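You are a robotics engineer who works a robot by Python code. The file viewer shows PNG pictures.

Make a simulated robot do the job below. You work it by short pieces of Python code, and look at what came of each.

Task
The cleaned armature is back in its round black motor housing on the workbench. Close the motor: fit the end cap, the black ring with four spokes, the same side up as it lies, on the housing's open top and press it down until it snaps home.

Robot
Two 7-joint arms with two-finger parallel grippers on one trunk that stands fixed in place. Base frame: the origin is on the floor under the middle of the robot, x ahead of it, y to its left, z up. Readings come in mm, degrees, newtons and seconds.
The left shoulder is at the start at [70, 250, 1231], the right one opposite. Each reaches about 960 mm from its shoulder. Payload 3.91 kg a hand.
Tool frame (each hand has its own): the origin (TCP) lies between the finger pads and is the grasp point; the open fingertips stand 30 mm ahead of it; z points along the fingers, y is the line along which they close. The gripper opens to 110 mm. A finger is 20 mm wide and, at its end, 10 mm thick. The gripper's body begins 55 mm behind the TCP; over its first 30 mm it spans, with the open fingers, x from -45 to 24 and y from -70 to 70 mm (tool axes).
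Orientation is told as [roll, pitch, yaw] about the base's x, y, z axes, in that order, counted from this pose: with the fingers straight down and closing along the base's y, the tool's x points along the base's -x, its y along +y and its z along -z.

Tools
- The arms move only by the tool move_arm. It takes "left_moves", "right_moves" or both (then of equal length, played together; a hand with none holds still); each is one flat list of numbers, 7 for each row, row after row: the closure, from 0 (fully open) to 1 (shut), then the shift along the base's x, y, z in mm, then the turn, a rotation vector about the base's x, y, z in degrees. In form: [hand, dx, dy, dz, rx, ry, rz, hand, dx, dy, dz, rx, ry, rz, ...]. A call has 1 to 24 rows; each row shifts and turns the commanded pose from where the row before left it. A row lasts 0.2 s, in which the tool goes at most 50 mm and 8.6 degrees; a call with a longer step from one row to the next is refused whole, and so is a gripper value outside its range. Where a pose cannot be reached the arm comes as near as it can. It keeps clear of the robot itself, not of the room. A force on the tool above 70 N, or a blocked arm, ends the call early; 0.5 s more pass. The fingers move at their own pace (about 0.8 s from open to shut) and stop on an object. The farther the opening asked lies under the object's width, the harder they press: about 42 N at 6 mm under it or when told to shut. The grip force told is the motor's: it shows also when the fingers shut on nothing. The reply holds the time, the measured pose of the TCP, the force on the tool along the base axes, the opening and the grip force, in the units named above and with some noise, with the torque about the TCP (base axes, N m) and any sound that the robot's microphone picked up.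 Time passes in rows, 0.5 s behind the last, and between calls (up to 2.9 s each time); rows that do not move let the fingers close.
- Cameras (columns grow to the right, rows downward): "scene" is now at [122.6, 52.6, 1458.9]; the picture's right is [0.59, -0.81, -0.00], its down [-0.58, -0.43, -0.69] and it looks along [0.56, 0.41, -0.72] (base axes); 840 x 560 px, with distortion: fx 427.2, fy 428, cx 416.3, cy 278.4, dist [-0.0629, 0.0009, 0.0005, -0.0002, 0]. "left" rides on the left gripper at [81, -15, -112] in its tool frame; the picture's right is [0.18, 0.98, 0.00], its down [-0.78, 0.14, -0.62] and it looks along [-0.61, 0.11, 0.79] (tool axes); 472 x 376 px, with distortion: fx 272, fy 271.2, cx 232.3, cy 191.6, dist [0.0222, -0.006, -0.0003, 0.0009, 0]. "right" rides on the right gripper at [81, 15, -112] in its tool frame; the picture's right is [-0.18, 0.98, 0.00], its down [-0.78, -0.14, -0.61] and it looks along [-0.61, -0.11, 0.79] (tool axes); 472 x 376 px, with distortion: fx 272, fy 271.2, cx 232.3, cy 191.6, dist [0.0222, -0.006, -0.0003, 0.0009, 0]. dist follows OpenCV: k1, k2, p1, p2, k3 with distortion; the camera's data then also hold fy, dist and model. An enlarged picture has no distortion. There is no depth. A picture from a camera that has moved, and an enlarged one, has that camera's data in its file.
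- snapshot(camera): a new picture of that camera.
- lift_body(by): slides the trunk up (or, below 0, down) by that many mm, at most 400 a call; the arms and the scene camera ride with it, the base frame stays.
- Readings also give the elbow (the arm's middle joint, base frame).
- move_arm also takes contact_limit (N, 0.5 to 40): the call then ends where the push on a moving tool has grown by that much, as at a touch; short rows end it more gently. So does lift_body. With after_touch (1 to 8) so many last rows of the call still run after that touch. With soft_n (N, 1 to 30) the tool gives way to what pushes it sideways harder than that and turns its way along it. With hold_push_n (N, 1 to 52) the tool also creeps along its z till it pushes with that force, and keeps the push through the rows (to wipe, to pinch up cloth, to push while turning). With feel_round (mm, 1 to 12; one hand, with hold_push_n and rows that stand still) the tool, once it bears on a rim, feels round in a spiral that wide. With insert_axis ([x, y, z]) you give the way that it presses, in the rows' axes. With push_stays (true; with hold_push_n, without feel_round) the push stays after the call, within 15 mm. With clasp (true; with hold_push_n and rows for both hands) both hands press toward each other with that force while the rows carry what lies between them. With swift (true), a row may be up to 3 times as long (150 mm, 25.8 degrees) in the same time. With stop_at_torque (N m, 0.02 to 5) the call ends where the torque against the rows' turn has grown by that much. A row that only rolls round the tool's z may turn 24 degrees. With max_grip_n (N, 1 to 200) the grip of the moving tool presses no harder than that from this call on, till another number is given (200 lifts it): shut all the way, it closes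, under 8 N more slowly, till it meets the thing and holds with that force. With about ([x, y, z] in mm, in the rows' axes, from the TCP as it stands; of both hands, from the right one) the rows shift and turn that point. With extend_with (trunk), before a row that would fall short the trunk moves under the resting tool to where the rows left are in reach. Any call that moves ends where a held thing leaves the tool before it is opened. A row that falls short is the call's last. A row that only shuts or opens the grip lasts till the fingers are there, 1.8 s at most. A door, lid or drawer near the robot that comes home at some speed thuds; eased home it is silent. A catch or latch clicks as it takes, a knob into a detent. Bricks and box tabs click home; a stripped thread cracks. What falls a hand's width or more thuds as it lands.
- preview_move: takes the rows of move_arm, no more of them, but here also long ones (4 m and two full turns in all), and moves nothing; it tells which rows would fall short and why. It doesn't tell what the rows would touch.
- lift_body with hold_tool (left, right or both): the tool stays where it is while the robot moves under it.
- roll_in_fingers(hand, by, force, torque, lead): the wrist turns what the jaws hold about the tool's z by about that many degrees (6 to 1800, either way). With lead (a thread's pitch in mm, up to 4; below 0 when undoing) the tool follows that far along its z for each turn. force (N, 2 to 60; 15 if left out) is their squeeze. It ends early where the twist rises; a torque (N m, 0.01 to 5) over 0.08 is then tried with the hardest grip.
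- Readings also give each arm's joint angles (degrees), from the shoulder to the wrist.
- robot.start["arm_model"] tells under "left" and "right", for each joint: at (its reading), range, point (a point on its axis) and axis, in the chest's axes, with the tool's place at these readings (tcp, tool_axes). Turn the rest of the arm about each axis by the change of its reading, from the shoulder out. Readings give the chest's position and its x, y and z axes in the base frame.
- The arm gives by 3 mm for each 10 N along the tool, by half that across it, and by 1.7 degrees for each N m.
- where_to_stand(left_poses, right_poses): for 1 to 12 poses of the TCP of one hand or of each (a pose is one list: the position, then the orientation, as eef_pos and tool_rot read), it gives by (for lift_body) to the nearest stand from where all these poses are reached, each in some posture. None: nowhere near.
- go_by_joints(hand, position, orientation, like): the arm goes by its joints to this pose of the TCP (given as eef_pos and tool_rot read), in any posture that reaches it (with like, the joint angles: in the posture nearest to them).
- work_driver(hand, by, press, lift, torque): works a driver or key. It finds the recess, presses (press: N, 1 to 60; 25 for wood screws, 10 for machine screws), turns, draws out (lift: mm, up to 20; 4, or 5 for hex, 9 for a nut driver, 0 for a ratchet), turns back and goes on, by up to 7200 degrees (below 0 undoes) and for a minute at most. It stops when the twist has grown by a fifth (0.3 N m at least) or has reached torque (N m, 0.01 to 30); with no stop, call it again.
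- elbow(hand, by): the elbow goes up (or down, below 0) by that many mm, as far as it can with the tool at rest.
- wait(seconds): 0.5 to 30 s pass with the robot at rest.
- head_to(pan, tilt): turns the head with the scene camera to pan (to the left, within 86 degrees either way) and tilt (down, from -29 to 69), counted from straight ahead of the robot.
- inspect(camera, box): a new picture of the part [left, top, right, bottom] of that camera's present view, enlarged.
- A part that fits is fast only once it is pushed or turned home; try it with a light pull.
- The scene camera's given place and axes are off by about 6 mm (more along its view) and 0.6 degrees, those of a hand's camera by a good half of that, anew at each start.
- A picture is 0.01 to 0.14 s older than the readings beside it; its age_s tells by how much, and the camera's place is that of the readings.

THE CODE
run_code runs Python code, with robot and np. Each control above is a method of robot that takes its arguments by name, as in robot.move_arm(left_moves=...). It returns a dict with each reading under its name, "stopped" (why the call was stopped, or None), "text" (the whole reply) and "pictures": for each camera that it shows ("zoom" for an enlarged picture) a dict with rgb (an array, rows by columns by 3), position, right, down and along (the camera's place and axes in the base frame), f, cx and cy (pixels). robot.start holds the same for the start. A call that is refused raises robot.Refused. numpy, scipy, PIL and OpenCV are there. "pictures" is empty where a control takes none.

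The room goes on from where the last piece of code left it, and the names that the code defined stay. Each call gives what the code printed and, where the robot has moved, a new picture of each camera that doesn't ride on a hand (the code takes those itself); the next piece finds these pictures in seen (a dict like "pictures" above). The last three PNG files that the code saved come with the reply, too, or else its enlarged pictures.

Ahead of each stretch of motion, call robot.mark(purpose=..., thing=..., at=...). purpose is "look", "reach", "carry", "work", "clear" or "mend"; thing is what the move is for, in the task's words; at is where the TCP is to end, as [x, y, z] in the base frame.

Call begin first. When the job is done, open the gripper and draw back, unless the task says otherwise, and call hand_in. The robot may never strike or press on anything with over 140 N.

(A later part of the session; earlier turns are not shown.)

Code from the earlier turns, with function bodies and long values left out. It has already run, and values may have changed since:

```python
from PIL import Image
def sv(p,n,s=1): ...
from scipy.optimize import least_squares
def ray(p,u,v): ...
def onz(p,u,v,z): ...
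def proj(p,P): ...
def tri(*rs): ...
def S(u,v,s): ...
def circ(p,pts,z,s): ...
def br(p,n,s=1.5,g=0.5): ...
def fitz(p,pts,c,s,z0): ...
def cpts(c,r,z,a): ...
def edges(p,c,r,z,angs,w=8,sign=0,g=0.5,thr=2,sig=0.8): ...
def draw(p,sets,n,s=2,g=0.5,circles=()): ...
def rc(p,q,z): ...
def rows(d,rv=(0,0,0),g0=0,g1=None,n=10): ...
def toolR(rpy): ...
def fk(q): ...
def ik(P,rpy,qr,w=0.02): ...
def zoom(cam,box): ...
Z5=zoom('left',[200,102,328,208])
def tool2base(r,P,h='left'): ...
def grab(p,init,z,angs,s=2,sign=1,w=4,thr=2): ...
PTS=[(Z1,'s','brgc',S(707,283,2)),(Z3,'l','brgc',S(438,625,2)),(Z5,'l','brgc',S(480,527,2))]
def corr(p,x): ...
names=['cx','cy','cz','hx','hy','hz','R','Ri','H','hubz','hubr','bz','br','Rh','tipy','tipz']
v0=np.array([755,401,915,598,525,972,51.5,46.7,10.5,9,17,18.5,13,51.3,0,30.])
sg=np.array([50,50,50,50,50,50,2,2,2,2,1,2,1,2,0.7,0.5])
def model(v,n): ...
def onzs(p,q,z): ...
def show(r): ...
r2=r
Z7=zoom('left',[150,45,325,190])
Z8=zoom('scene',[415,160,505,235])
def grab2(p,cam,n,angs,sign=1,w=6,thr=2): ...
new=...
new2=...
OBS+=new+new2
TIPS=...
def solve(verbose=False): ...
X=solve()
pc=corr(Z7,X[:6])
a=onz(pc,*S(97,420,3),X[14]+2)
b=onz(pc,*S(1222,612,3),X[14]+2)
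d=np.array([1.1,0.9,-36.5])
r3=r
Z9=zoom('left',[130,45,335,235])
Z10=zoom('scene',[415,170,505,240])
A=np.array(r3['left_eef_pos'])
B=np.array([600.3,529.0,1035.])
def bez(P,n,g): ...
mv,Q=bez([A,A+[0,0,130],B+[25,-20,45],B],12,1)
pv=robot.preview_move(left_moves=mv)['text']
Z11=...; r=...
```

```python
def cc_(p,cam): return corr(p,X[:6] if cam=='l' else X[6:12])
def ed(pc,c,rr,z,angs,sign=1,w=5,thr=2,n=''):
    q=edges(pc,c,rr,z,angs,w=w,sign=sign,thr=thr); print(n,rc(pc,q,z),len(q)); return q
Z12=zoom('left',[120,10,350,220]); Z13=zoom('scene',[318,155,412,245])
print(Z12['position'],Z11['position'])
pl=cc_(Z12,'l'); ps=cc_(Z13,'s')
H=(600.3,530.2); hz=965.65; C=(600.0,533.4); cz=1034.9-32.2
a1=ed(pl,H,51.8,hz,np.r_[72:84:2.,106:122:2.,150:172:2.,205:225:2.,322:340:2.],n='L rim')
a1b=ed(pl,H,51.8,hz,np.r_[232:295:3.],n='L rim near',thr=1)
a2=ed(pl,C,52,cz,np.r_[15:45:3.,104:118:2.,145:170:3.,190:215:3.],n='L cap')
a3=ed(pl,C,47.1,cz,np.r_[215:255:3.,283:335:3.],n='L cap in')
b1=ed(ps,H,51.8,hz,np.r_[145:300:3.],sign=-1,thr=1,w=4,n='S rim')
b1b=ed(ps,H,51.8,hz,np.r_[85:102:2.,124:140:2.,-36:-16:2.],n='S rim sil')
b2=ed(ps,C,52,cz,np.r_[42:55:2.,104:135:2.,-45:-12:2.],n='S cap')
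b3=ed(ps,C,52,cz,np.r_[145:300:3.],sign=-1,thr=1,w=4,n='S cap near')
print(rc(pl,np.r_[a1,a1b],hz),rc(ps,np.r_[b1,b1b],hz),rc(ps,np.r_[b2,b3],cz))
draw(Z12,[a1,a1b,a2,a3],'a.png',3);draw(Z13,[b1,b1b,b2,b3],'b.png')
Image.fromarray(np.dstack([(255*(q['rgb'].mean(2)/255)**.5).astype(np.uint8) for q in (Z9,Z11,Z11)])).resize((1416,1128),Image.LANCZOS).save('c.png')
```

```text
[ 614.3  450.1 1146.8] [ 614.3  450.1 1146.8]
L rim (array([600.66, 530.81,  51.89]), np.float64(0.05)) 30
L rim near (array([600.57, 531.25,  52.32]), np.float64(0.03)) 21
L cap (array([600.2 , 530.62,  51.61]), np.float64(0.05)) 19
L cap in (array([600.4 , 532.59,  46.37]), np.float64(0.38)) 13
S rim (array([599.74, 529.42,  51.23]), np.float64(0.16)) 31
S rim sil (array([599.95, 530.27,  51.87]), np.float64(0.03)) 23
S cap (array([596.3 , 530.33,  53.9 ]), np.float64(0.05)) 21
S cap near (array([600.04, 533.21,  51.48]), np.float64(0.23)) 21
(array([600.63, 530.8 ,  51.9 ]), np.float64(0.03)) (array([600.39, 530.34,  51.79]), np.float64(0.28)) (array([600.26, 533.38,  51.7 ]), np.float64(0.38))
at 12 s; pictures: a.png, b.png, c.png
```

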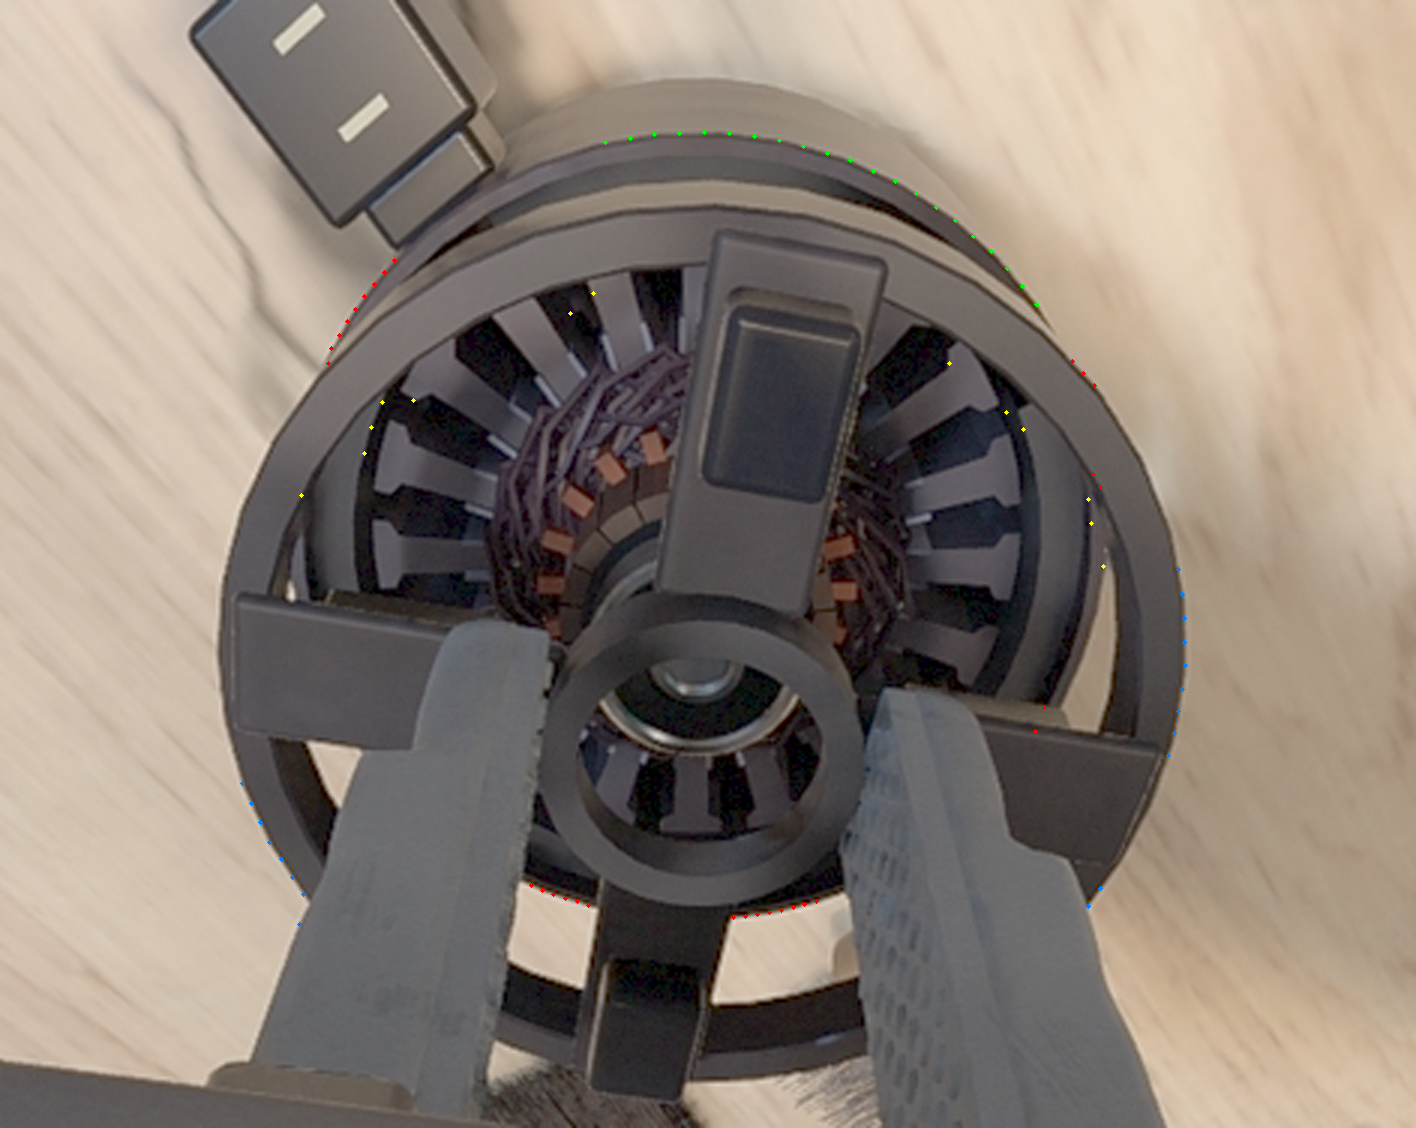

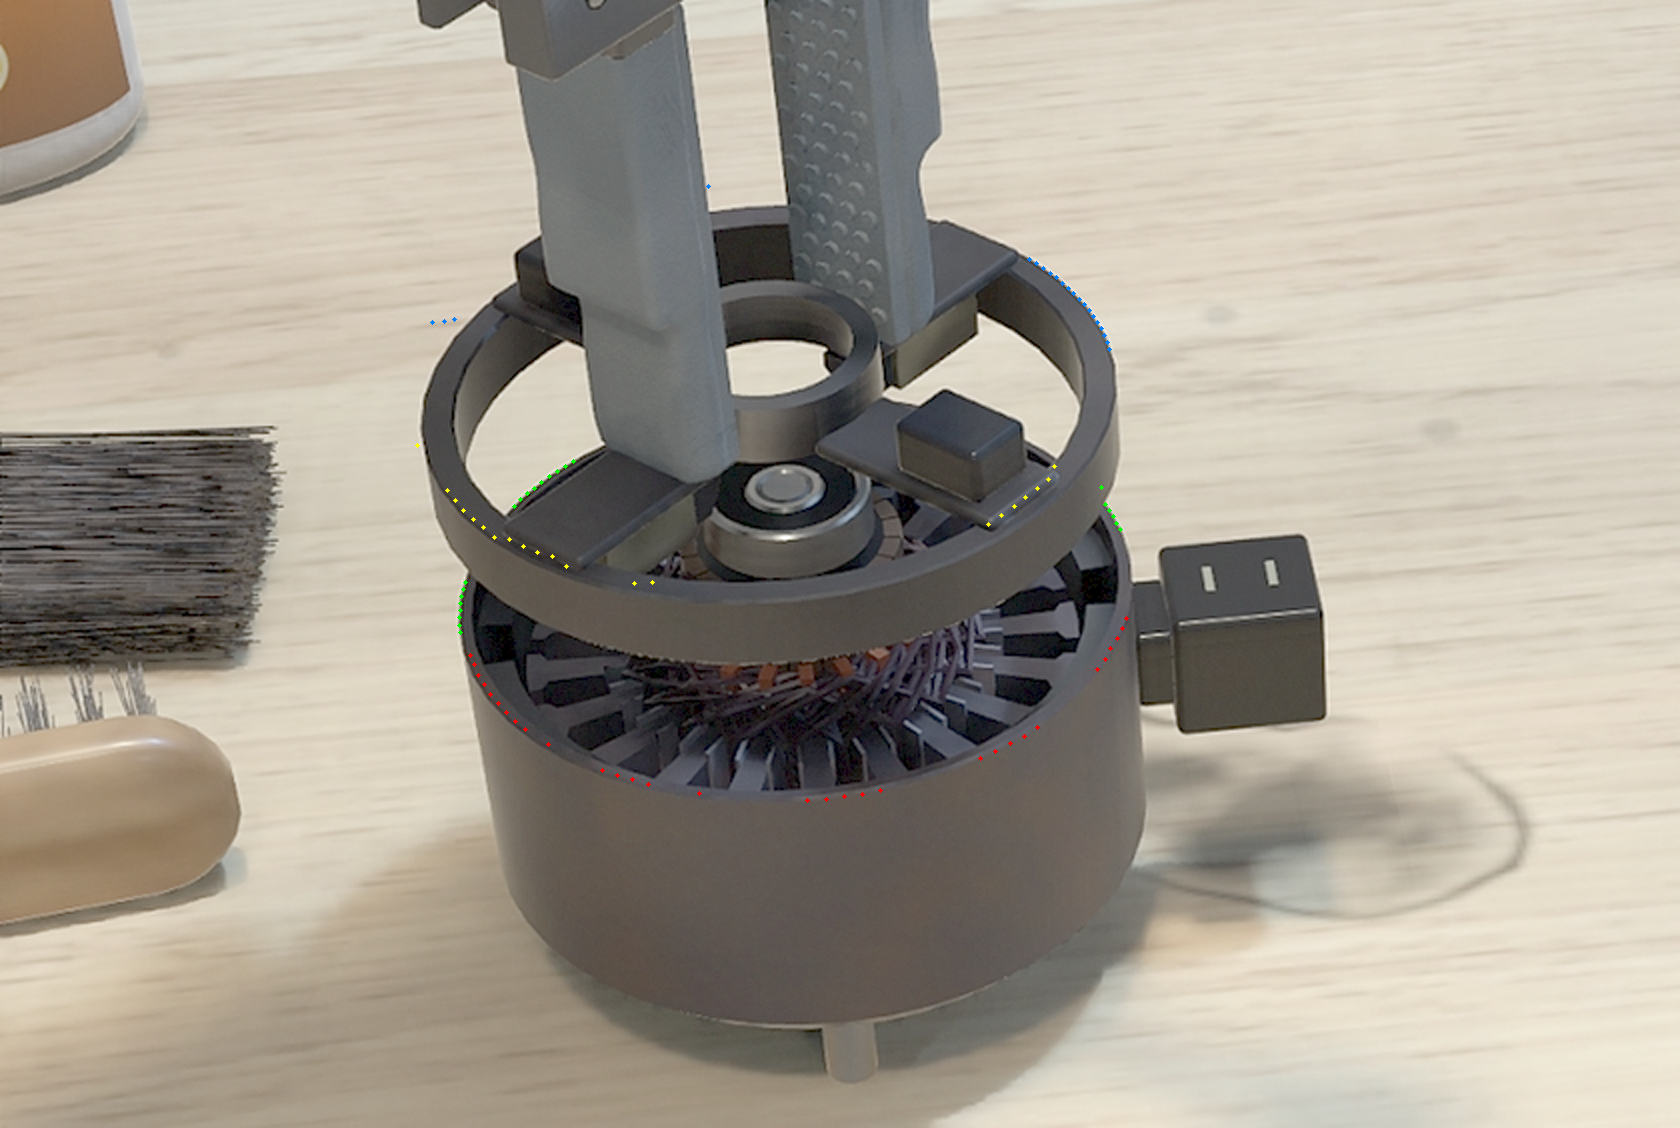

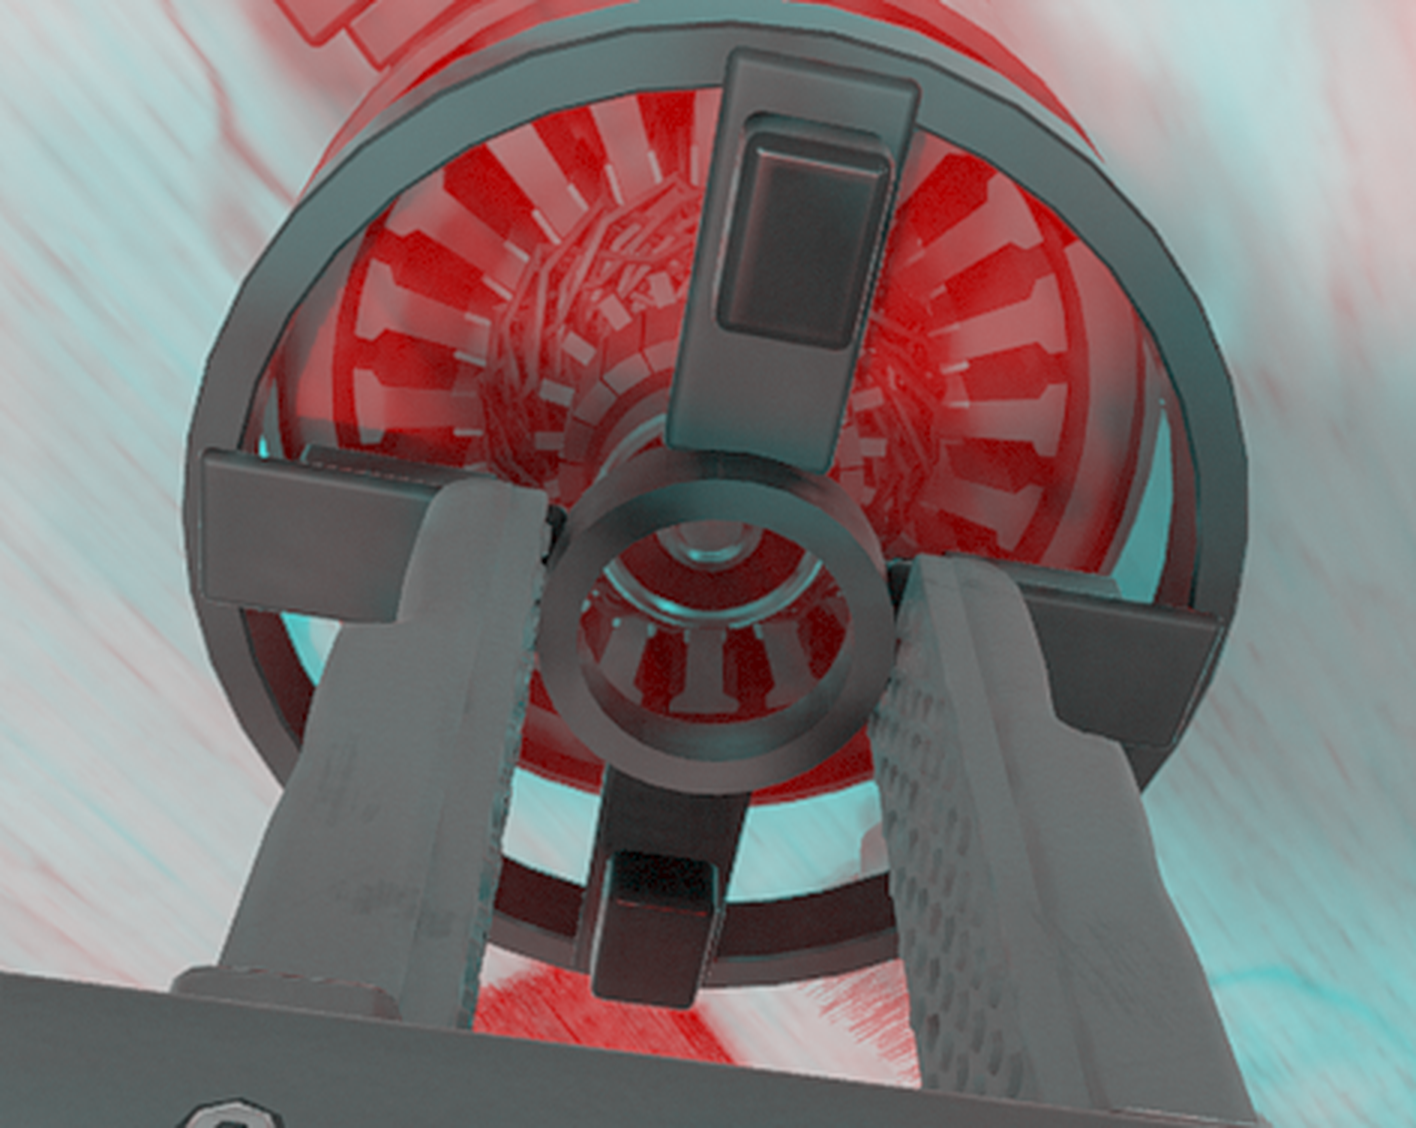

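```python
def both(Zl,Zs,C,cz,H=(600.5,530.6),rimL=None):
    pl=cc_(Zl,'l'); ps=cc_(Zs,'s')
    a2=ed(pl,C,51.8,cz,np.r_[10:32:2.,76:84:2.,104:118:2.,145:170:3.,186:215:3.],n='L cap',w=7)
    a3=ed(pl,C,51.8,cz,np.r_[225:330:3.],n='L cap near',w=4,thr=1)
    b2=ed(ps,C,51.8,cz,np.r_[42:52:2.,104:135:2.,-45:-12:2.],n='S cap',w=9,thr=5)
    b3=ed(ps,C,47,cz,np.r_[135:165:2.,-55:-42:2.],n='S cap in',sign=-1,w=7,thr=5)
    return pl,ps,a2,a3,b2,b3
pl,ps,a2,a3,b2,b3=both(Z12,Z13,(600,531),cz)
for z in (cz-2,cz-1,cz,cz+1): print(z,rc(pl,np.r_[a2,a3],z),rc(ps,b2,z))
for z in (hz-1,hz,hz+1): print(z,rc(pl,np.r_[a1,a1b],z),rc(ps,b1b,z))
print('brg S',onz(ps,*S(785,487,2),hz+18.8),'hub S',circ(ps,[(790,280),(878,340),(760,408),(850,385),(740,285),(850,298)],cz+8.9,2))
print('brg L',circ(pl,[(597,712),(640,745),(700,757),(760,744),(803,712)],hz+18.5,3),'hub L',circ(pl,[(547,760),(700,619),(858,760),(700,906),(600,872),(800,876)],cz+8.9,3))
print(Z9['position'],Z7['position'],Z5['position'])
draw(Z12,[a2,a3],'a.png',2);draw(Z13,[b2,b3],'b.png',1.5)
```

```text
L cap (array([600.21, 530.58,  51.59]), np.float64(0.05)) 35
L cap near (array([600.25, 530.8 ,  51.78]), np.float64(0.04)) 35
S cap (array([598.41, 529.46,  51.66]), np.float64(0.06)) 38
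S cap in (array([598.26, 529.36,  46.81]), np.float64(0.03)) 20
1000.7 (array([600.01, 531.66,  52.32]), np.float64(0.05)) (array([600.49, 531.58,  51.89]), np.float64(0.06))
1001.7 (array([600.12, 531.12,  51.96]), np.float64(0.05)) (array([599.45, 530.52,  51.78]), np.float64(0.06))
1002.7 (array([600.22, 530.59,  51.59]), np.float64(0.05)) (array([598.41, 529.46,  51.66]), np.float64(0.06))
1003.7 (array([600.33, 530.06,  51.23]), np.float64(0.05)) (array([597.37, 528.4 ,  51.55]), np.float64(0.06))
964.65 (array([600.54, 531.22,  52.18]), np.float64(0.03)) (array([600.92, 531.25,  51.98]), np.float64(0.03))
965.65 (array([600.63, 530.8 ,  51.9 ]), np.float64(0.03)) (array([599.95, 530.27,  51.87]), np.float64(0.03))
966.65 (array([600.71, 530.37,  51.61]), np.float64(0.03)) (array([598.99, 529.29,  51.77]), np.float64(0.03))
brg S [600.46422061 530.58748324 984.45      ] hub S (array([598.8, 529. ,  16.7]), np.float64(0.34))
brg L (array([600.6, 528.8,  15.7]), np.float64(0.08)) hub L (array([600.1, 530.8,  16.7]), np.float64(0.5))
[ 771.1  321.4 1055.7] [ 769.7  321.5 1092.4] [ 663.   371.5 1222.6]
at 12 s; pictures: a.png, b.png
```

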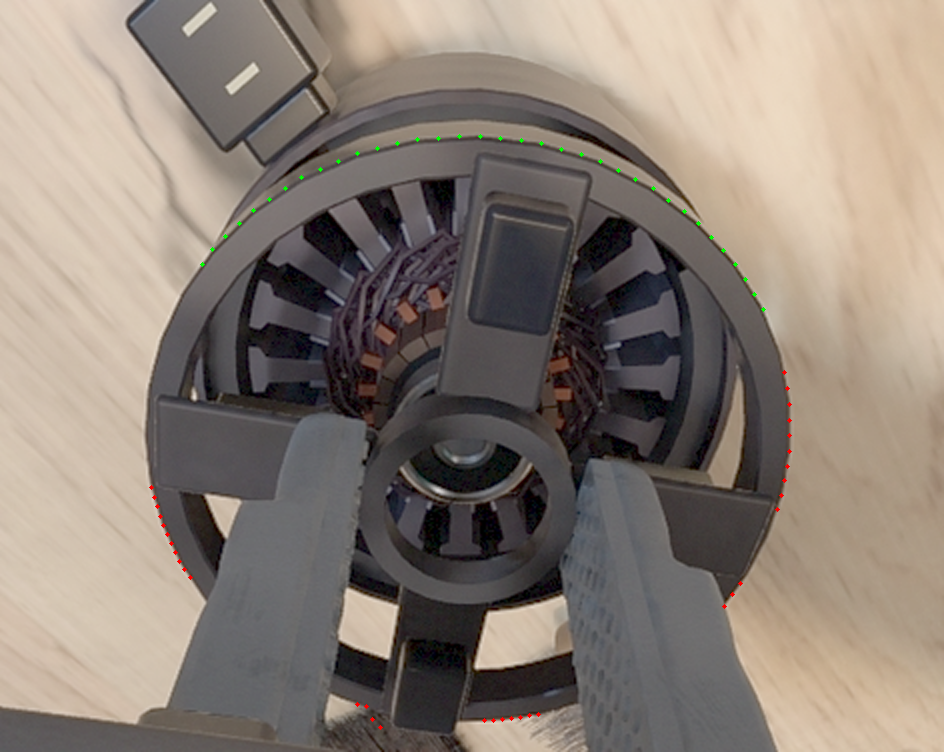

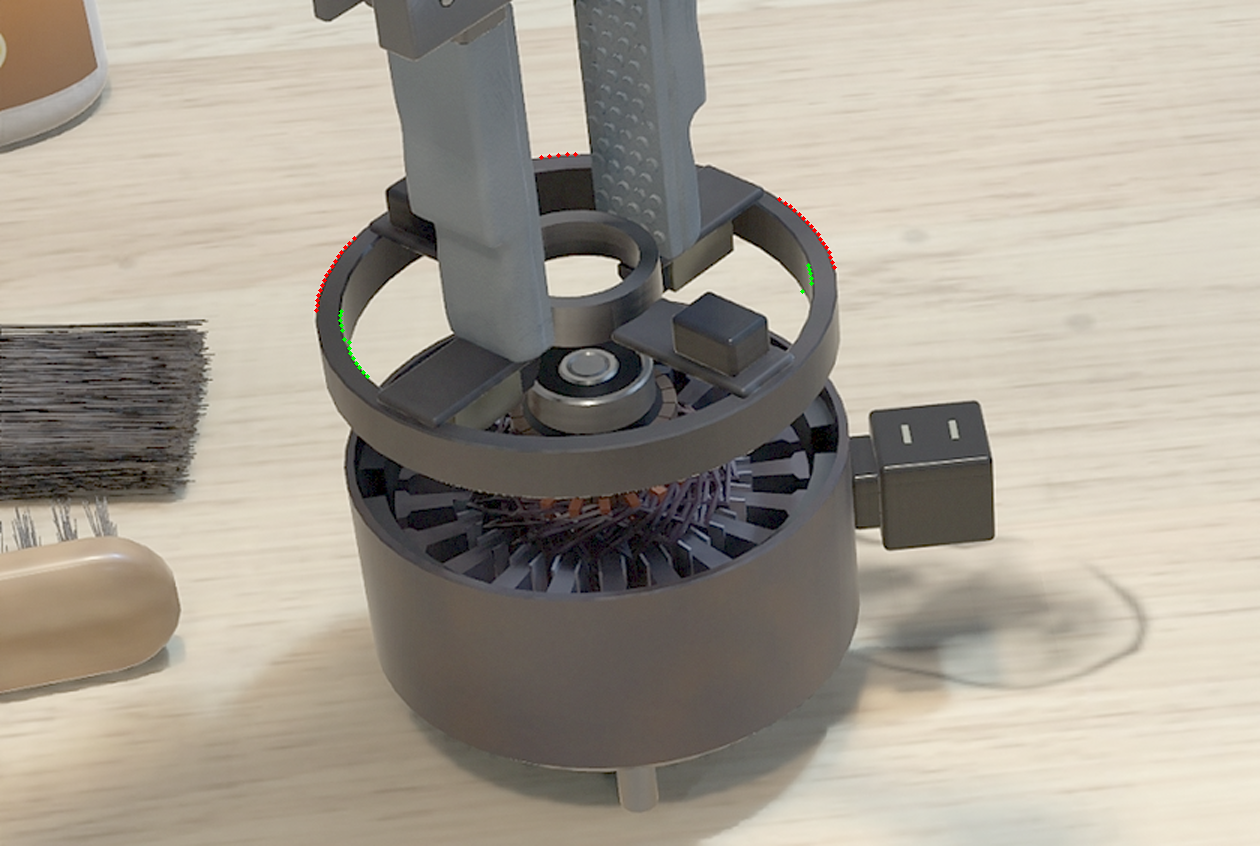

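```python
robot.mark(purpose='carry',thing='end cap',at=[600.4,531.7,1009])
r=robot.move_arm(left_moves=rows([0.4,-0.2,-16.5],g0=1,n=4),contact_limit=4); show(r); r5=r
Z14=zoom('left',[120,10,350,220]); Z15=zoom('scene',[318,160,412,245])
cz=r['left_eef_pos'][2]-33
pl=cc_(Z14,'l'); ps=cc_(Z15,'s'); C=(r['left_eef_pos'][0]+.15,r['left_eef_pos'][1]-1.1)
draw(pl,[],'a.png',3,circles=[(C,51.85,cz),(C,51.85,hz),(C,13.05,hz+18.5)]); draw(ps,[],'b.png',2,circles=[((599.95,530.27),51.85,cz),((599.95,530.27),51.85,hz)])
```

```text
stopped None
{'clock': 12.9, 'left_eef_pos': [600.8, 529.8, 1019.5], 'left_tool_rot': [0.1, 0.0, 90.0], 'left_wrist_force': [0.1, 0.3, -0.9], 'left_wrist_torque': [0.01, -0.02, 0.02], 'left_opening': 33.6, 'left_finger_force': 42.4, 'left_joint angles': [75.4, 67.6, -72.9, 85.0, 84.1, -92.9, 106.4], 'left_elbow': [236.5, 613.4, 1195.6], "left joints allow a turn about the tool's z of": [270.0, -60.0]}
["left joints allow a turn about the tool's z of: [270.0, -60.0]"]
at 13 s; pictures: scene, a.png, b.png
```

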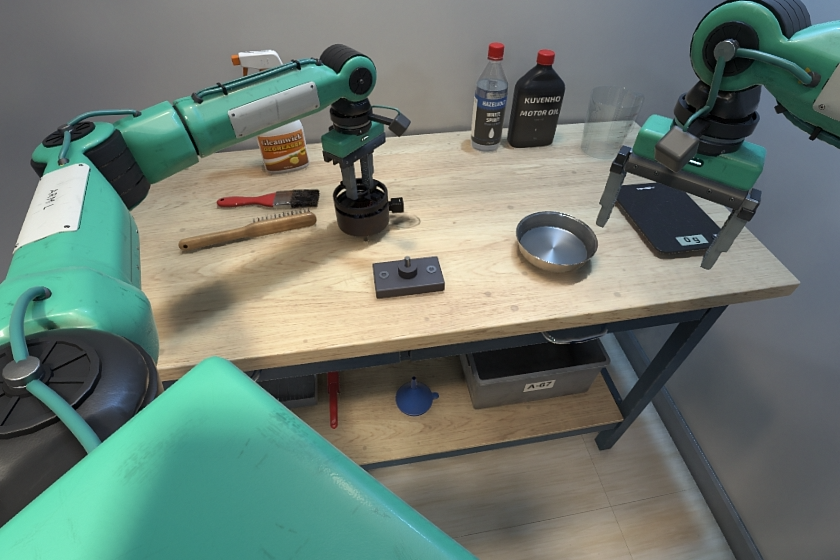

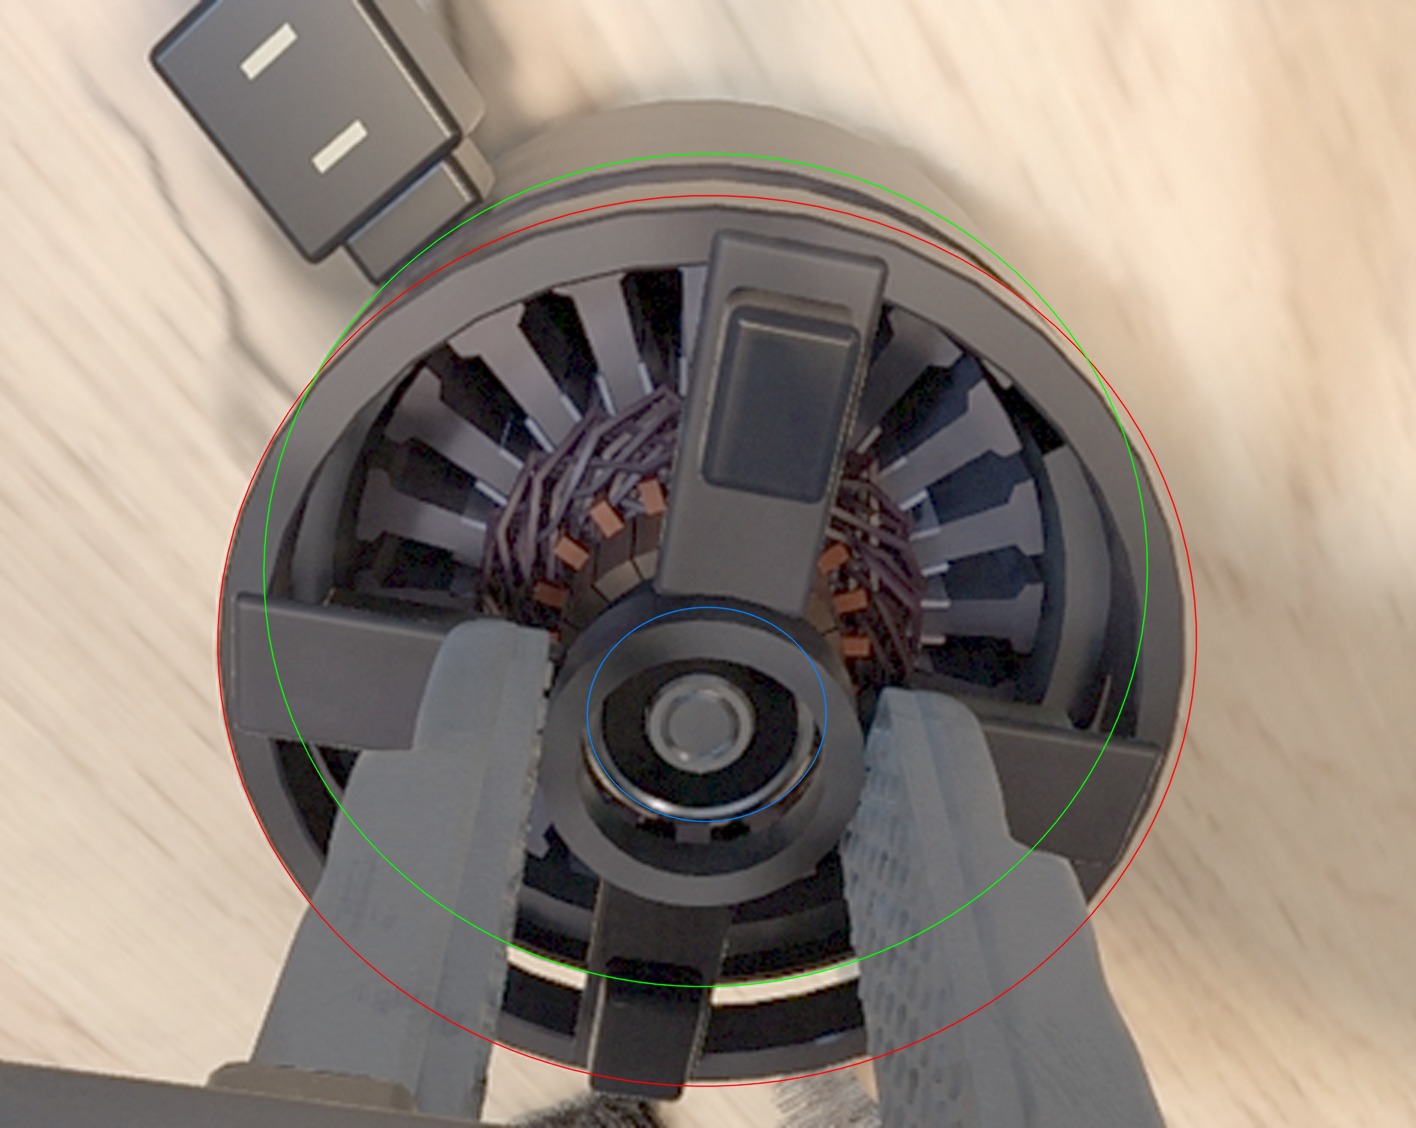

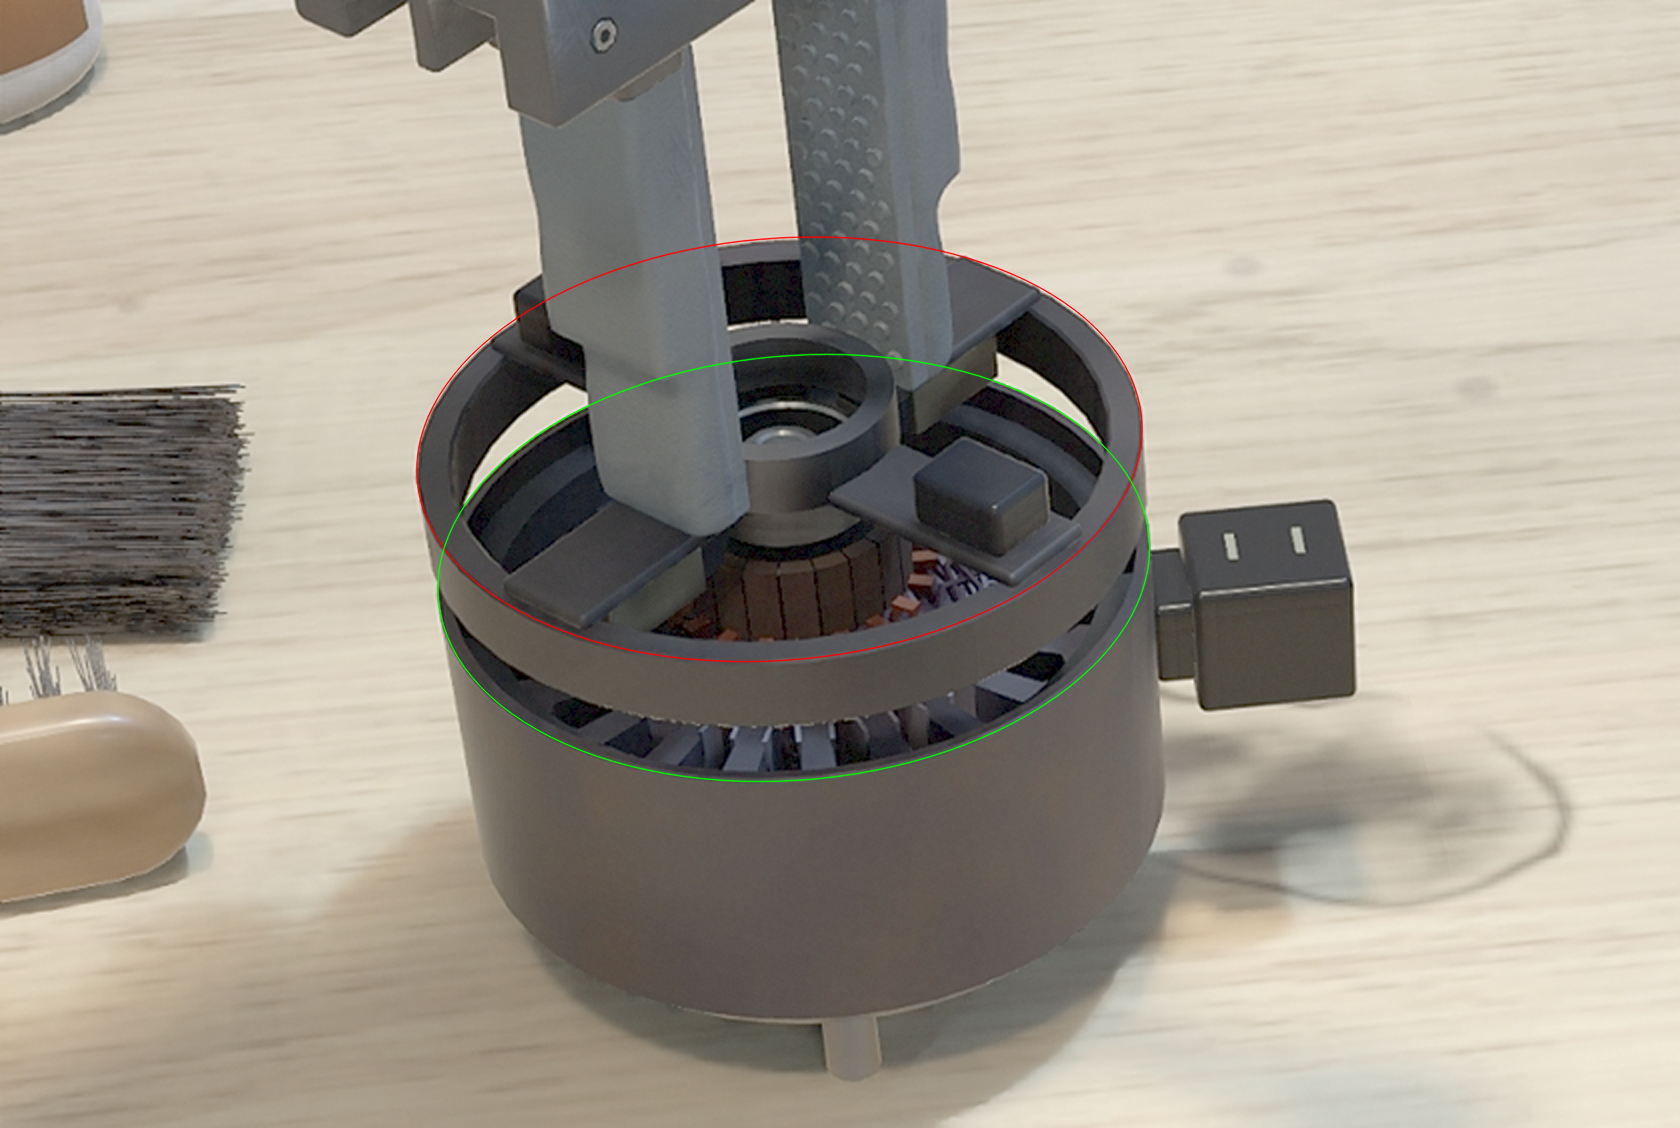

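```python
def fitR(p,q,R,z0):
    r=least_squares(lambda x:np.linalg.norm(onzs(p,q,x[2])[:,:2]-x[:2],axis=1)-R,[600,530,z0],loss='soft_l1',f_scale=.1); return r.x.round(2)
capL=fitR(pl,np.r_[a2,a3],51.85,cz); print('cap',capL)
q1=ed(pl,capL[:2],51.85,hz,np.r_[60:72:1.5,96:116:1.5],w=4,n='far'); q2=ed(pl,capL[:2],51.85,hz,np.r_[245:295:2.],w=3,thr=1,n='near')
rimL=fitR(pl,np.r_[q1,q2],51.85,hz); print('rim',rimL, 'brg',onz(pl,*S(701,723,3),rimL[2]+18.8))
b2=ed(ps,(600,530.3),51.85,cz,np.r_[42:52:2.,104:135:2.,-45:-12:2.],n='S cap',thr=5); b1=ed(ps,(600,530.3),51.85,hz,np.r_[80:105:2.,-12:4:2.],n='S rim',thr=5)
print(rc(ps,b2,hz+capL[2]-rimL[2]))
```

```text
cap [601.32 529.77 984.72]
far (array([601.38, 546.74,  35.36]), np.float64(0.57)) 17
near (array([601.62, 529.74,  51.91]), np.float64(0.03)) 25
rim [601.44 529.92 963.92] brg [601.29893222 529.99847587 982.72      ]
S cap (array([599.41, 529.72,  51.76]), np.float64(0.05)) 38
S rim (array([600.05, 530.33,  51.65]), np.float64(0.02)) 21
(array([599.46, 529.77,  51.77]), np.float64(0.05))
at 13 s; pictures: none, as the robot has not moved
```

```python
r=robot.move_arm(left_moves=[x for dz in (-3,-3,-2,-1.5,-1.5,-1.5,-1) for x in (1,0,0.02,dz,0,0,0)],contact_limit=6); show(r); r6=r
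Z16=zoom('left',[120,10,350,220]); Z17=zoom('scene',[318,165,412,245]); br(Z16,'a.png',3); br(Z17,'b.png',2)
```

```text
stopped stopped in row 7 (left hand): the force on the tool changed by as much as was asked; the commanded pose now lies on the row's line, as far along as the tool got
{'clock': 14.7, 'left_eef_pos': [600.8, 529.6, 1010.3], 'left_tool_rot': [0.0, -0.1, 90.0], 'left_wrist_force': [1.1, -0.3, -0.9], 'left_wrist_torque': [-0.03, -0.09, 0.0], 'left_opening': 33.6, 'left_finger_force': 41.4, 'left_joint angles': [74.5, 67.7, -72.9, 85.0, 83.7, -91.9, 106.5], 'left_elbow': [234.0, 614.5, 1191.0], "left joints allow a turn about the tool's z of": [270.0, -60.0]}
["left joints allow a turn about the tool's z of: [270.0, -60.0]", 'heard: snap', "stopped in row 7 (left hand): the force on the tool changed by as much as was asked; the commanded pose now lies on the row's line, as far along as the tool got"]
at 15 s; pictures: scene, a.png, b.png
```

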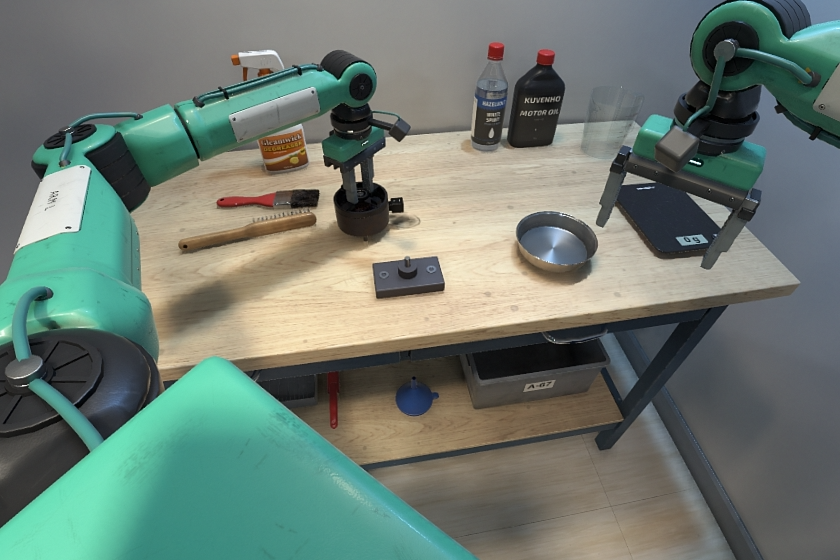

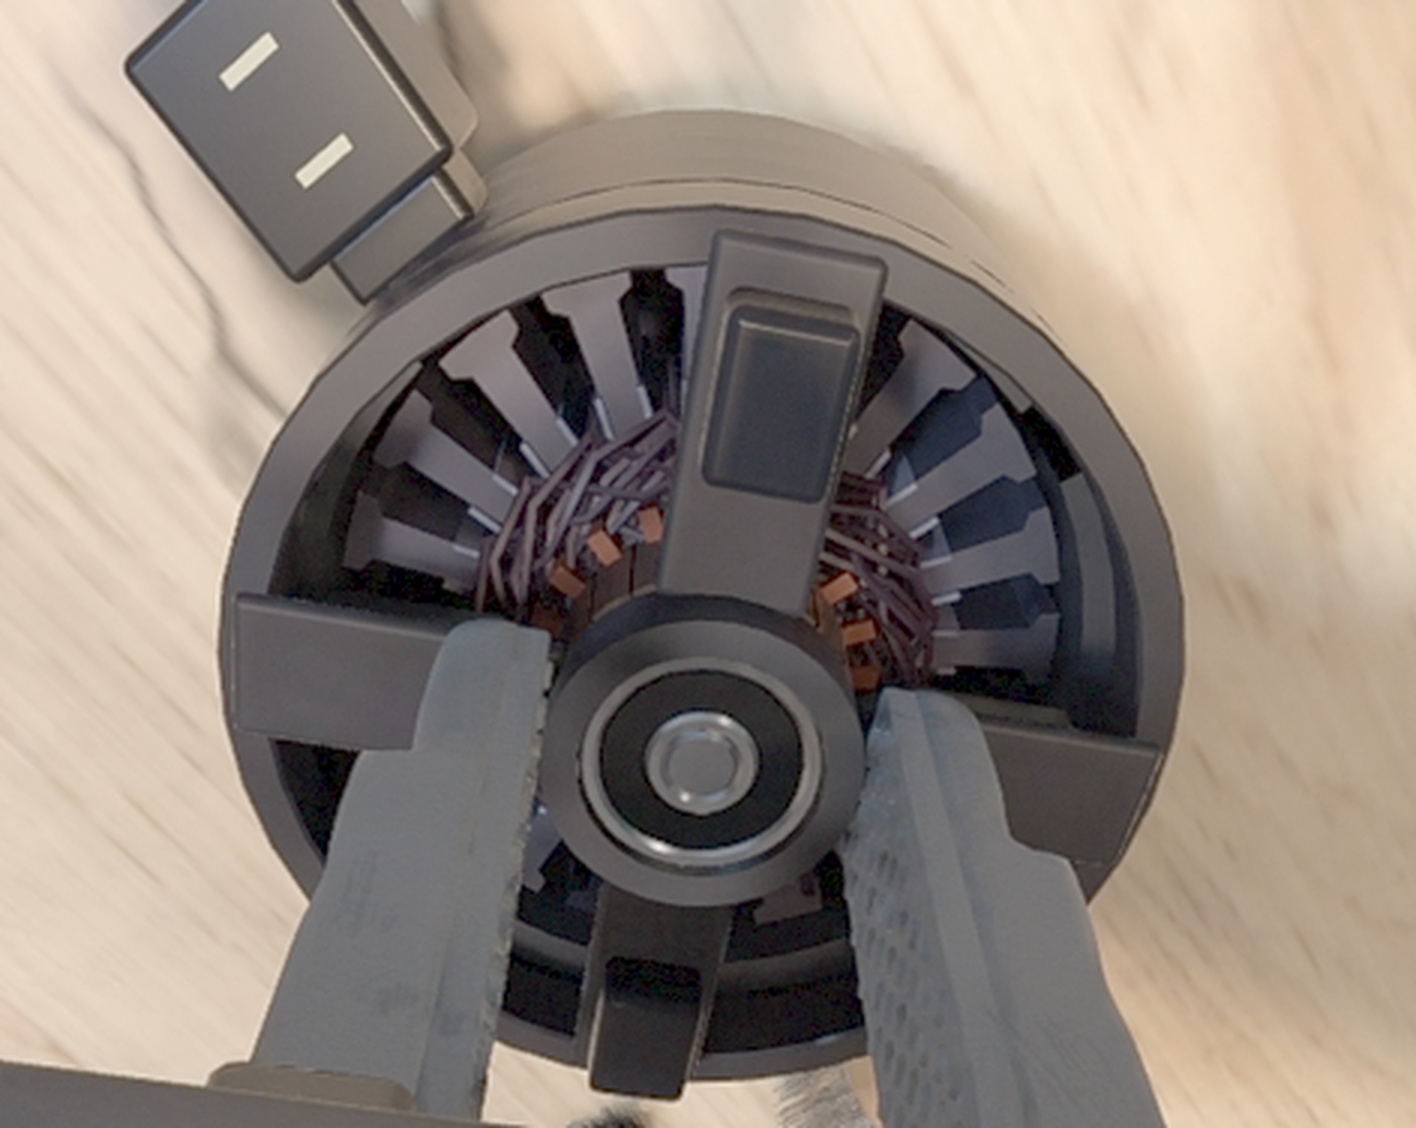

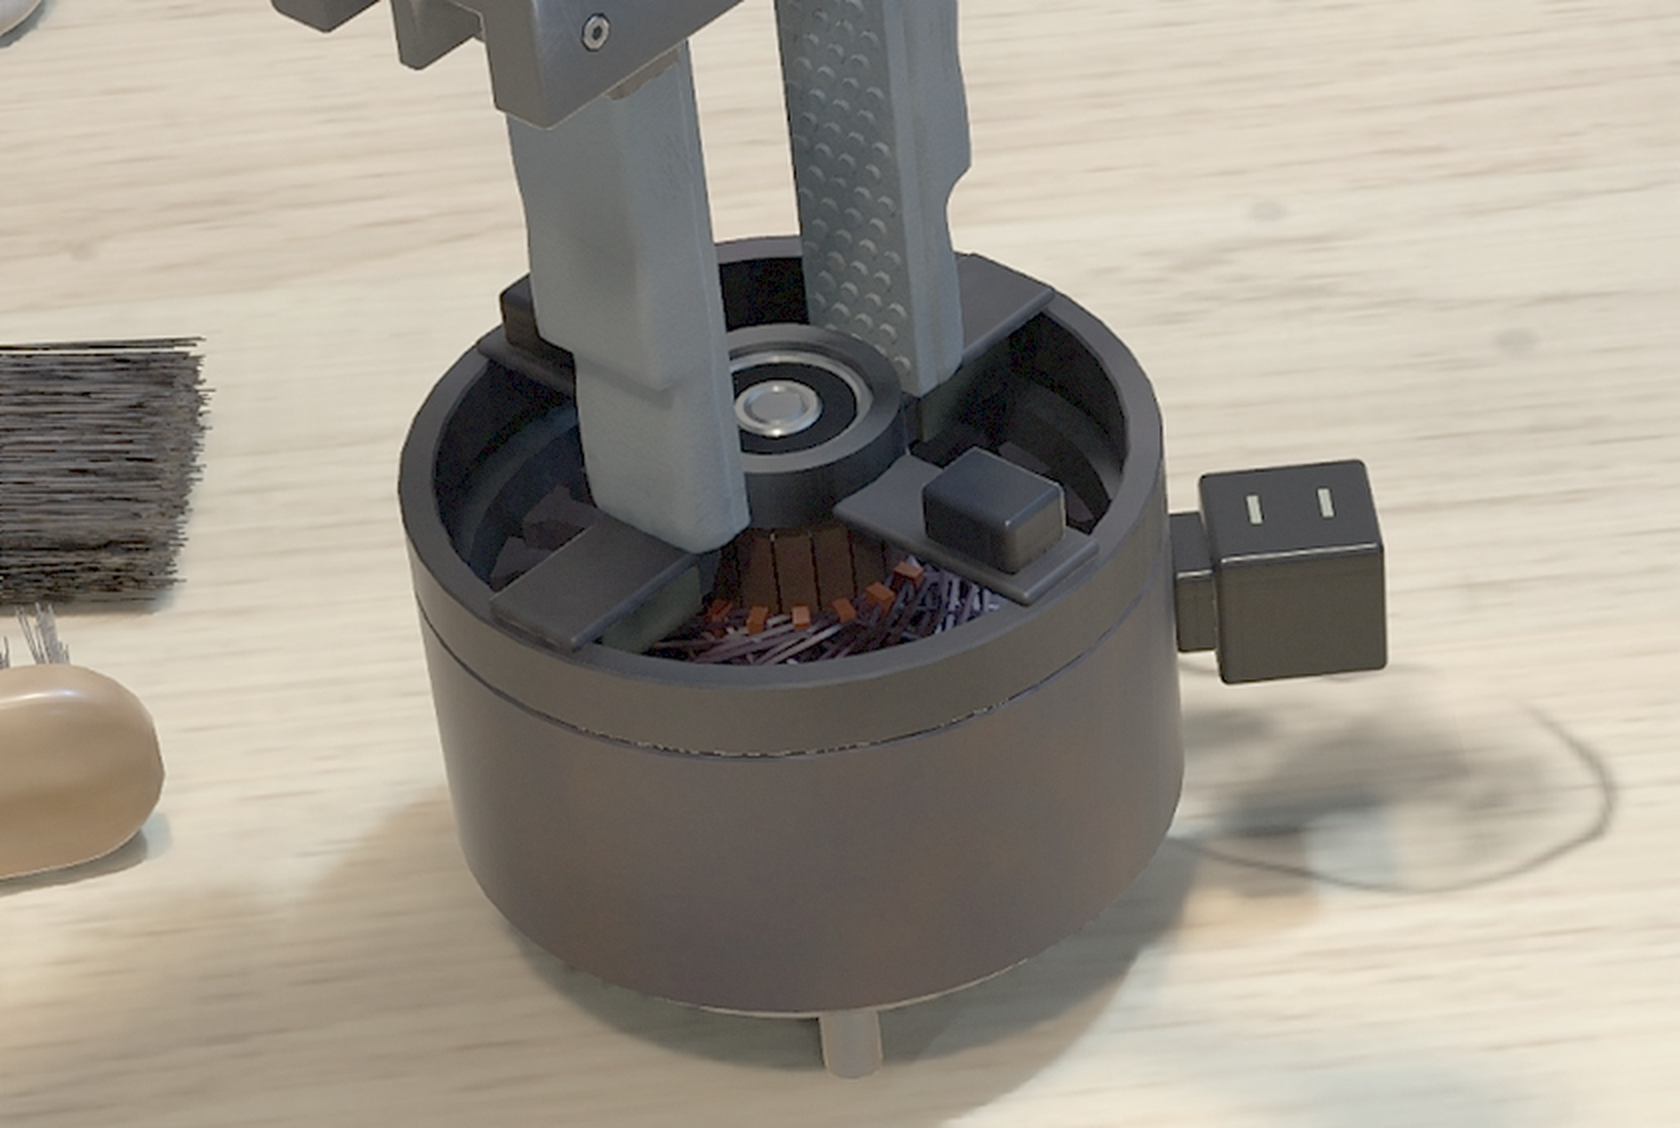

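```python
robot.mark(purpose='work',thing='end cap',at=[600.8,529.6,1009.5])
r=robot.move_arm(left_moves=[x for dz in (-2,-2,-2,0,0) for x in (1,0,0,dz,0,0,0)]); show(r); r7=r
Z18=zoom('scene',[318,165,412,245]); br(Z18,'b.png',1.5)
```

```text
stopped None
{'clock': 15.8, 'left_eef_pos': [600.7, 529.5, 1010.2], 'left_tool_rot': [-0.2, -0.2, 90.1], 'left_wrist_force': [4.9, 3.2, 12.8], 'left_mean force': [3.8, 2.91, 12.23], 'left_wrist_torque': [0.05, 0.08, 0.0], 'left_opening': 33.6, 'left_finger_force': 42.0, 'left_joint angles': [74.3, 67.6, -72.8, 84.8, 83.6, -91.8, 106.3], 'left_elbow': [234.0, 614.5, 1191.0], "left joints allow a turn about the tool's z of": [270.0, -60.0]}
["left joints allow a turn about the tool's z of: [270.0, -60.0]"]
at 16 s; pictures: scene, b.png
```

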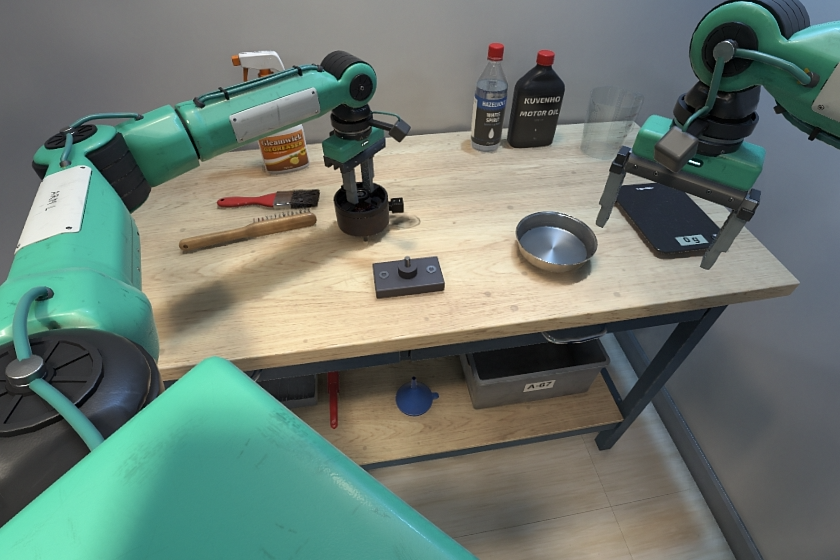

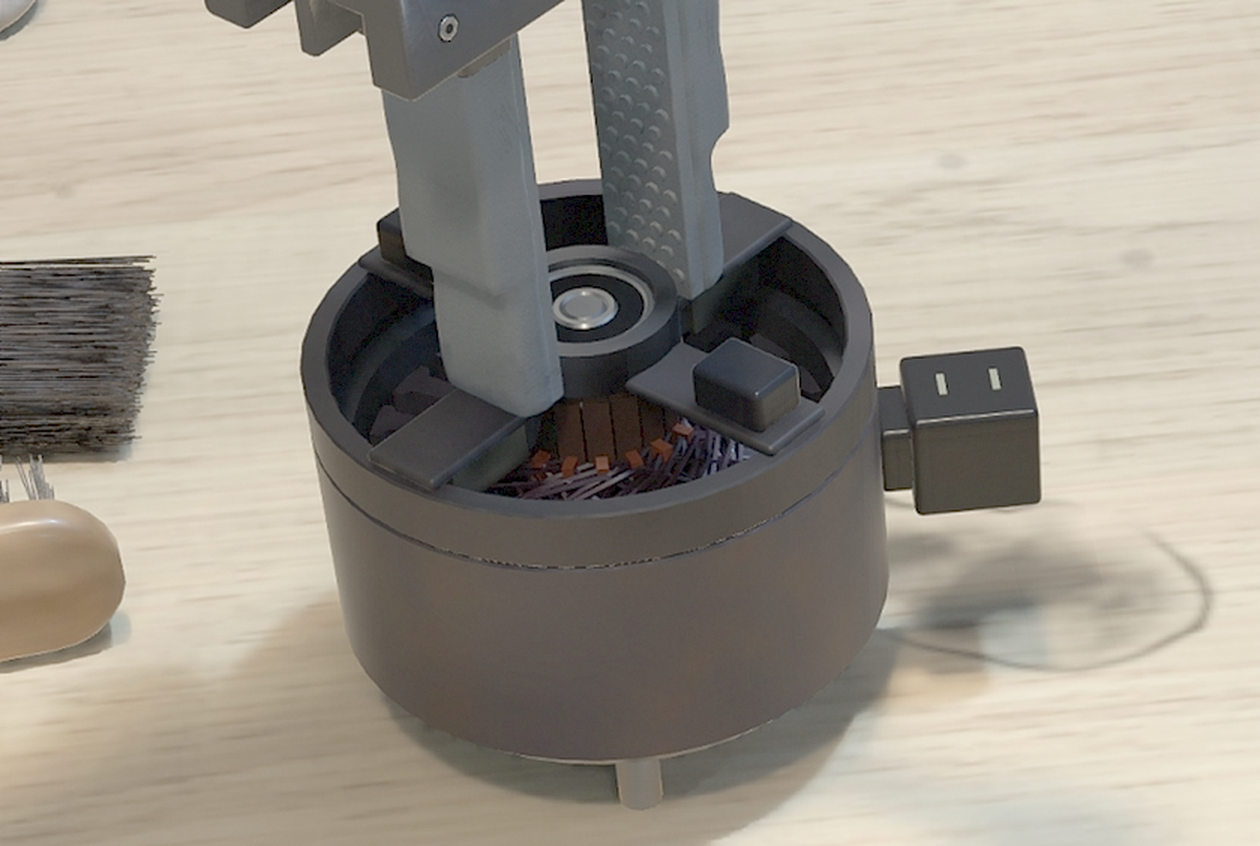

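```python
robot.mark(purpose='work',thing='end cap',at=[600.8,529.6,1010.5])
r=robot.move_arm(left_moves=[x for dz in (3,3,1.9,0,0,0) for x in (1,0,0,dz,0,0,0)]); show(r); r8=r
Z19=zoom('scene',[318,165,412,245]); br(Z19,'b.png',1.5)
```

```text
stopped None
{'clock': 17.1, 'left_eef_pos': [600.8, 529.6, 1010.2], 'left_tool_rot': [-0.1, -0.1, 90.1], 'left_wrist_force': [1.0, -0.7, -6.4], 'left_mean force': [0.91, 0.27, -4.94], 'left_wrist_torque': [0.04, -0.15, 0.05], 'left_opening': 33.6, 'left_finger_force': 41.7, 'left_joint angles': [74.3, 67.7, -72.7, 85.2, 83.6, -92.0, 106.6], 'left_elbow': [234.0, 614.5, 1191.0], "left joints allow a turn about the tool's z of": [270.0, -60.0]}
["left joints allow a turn about the tool's z of: [270.0, -60.0]"]
at 17 s; pictures: scene, b.png
```

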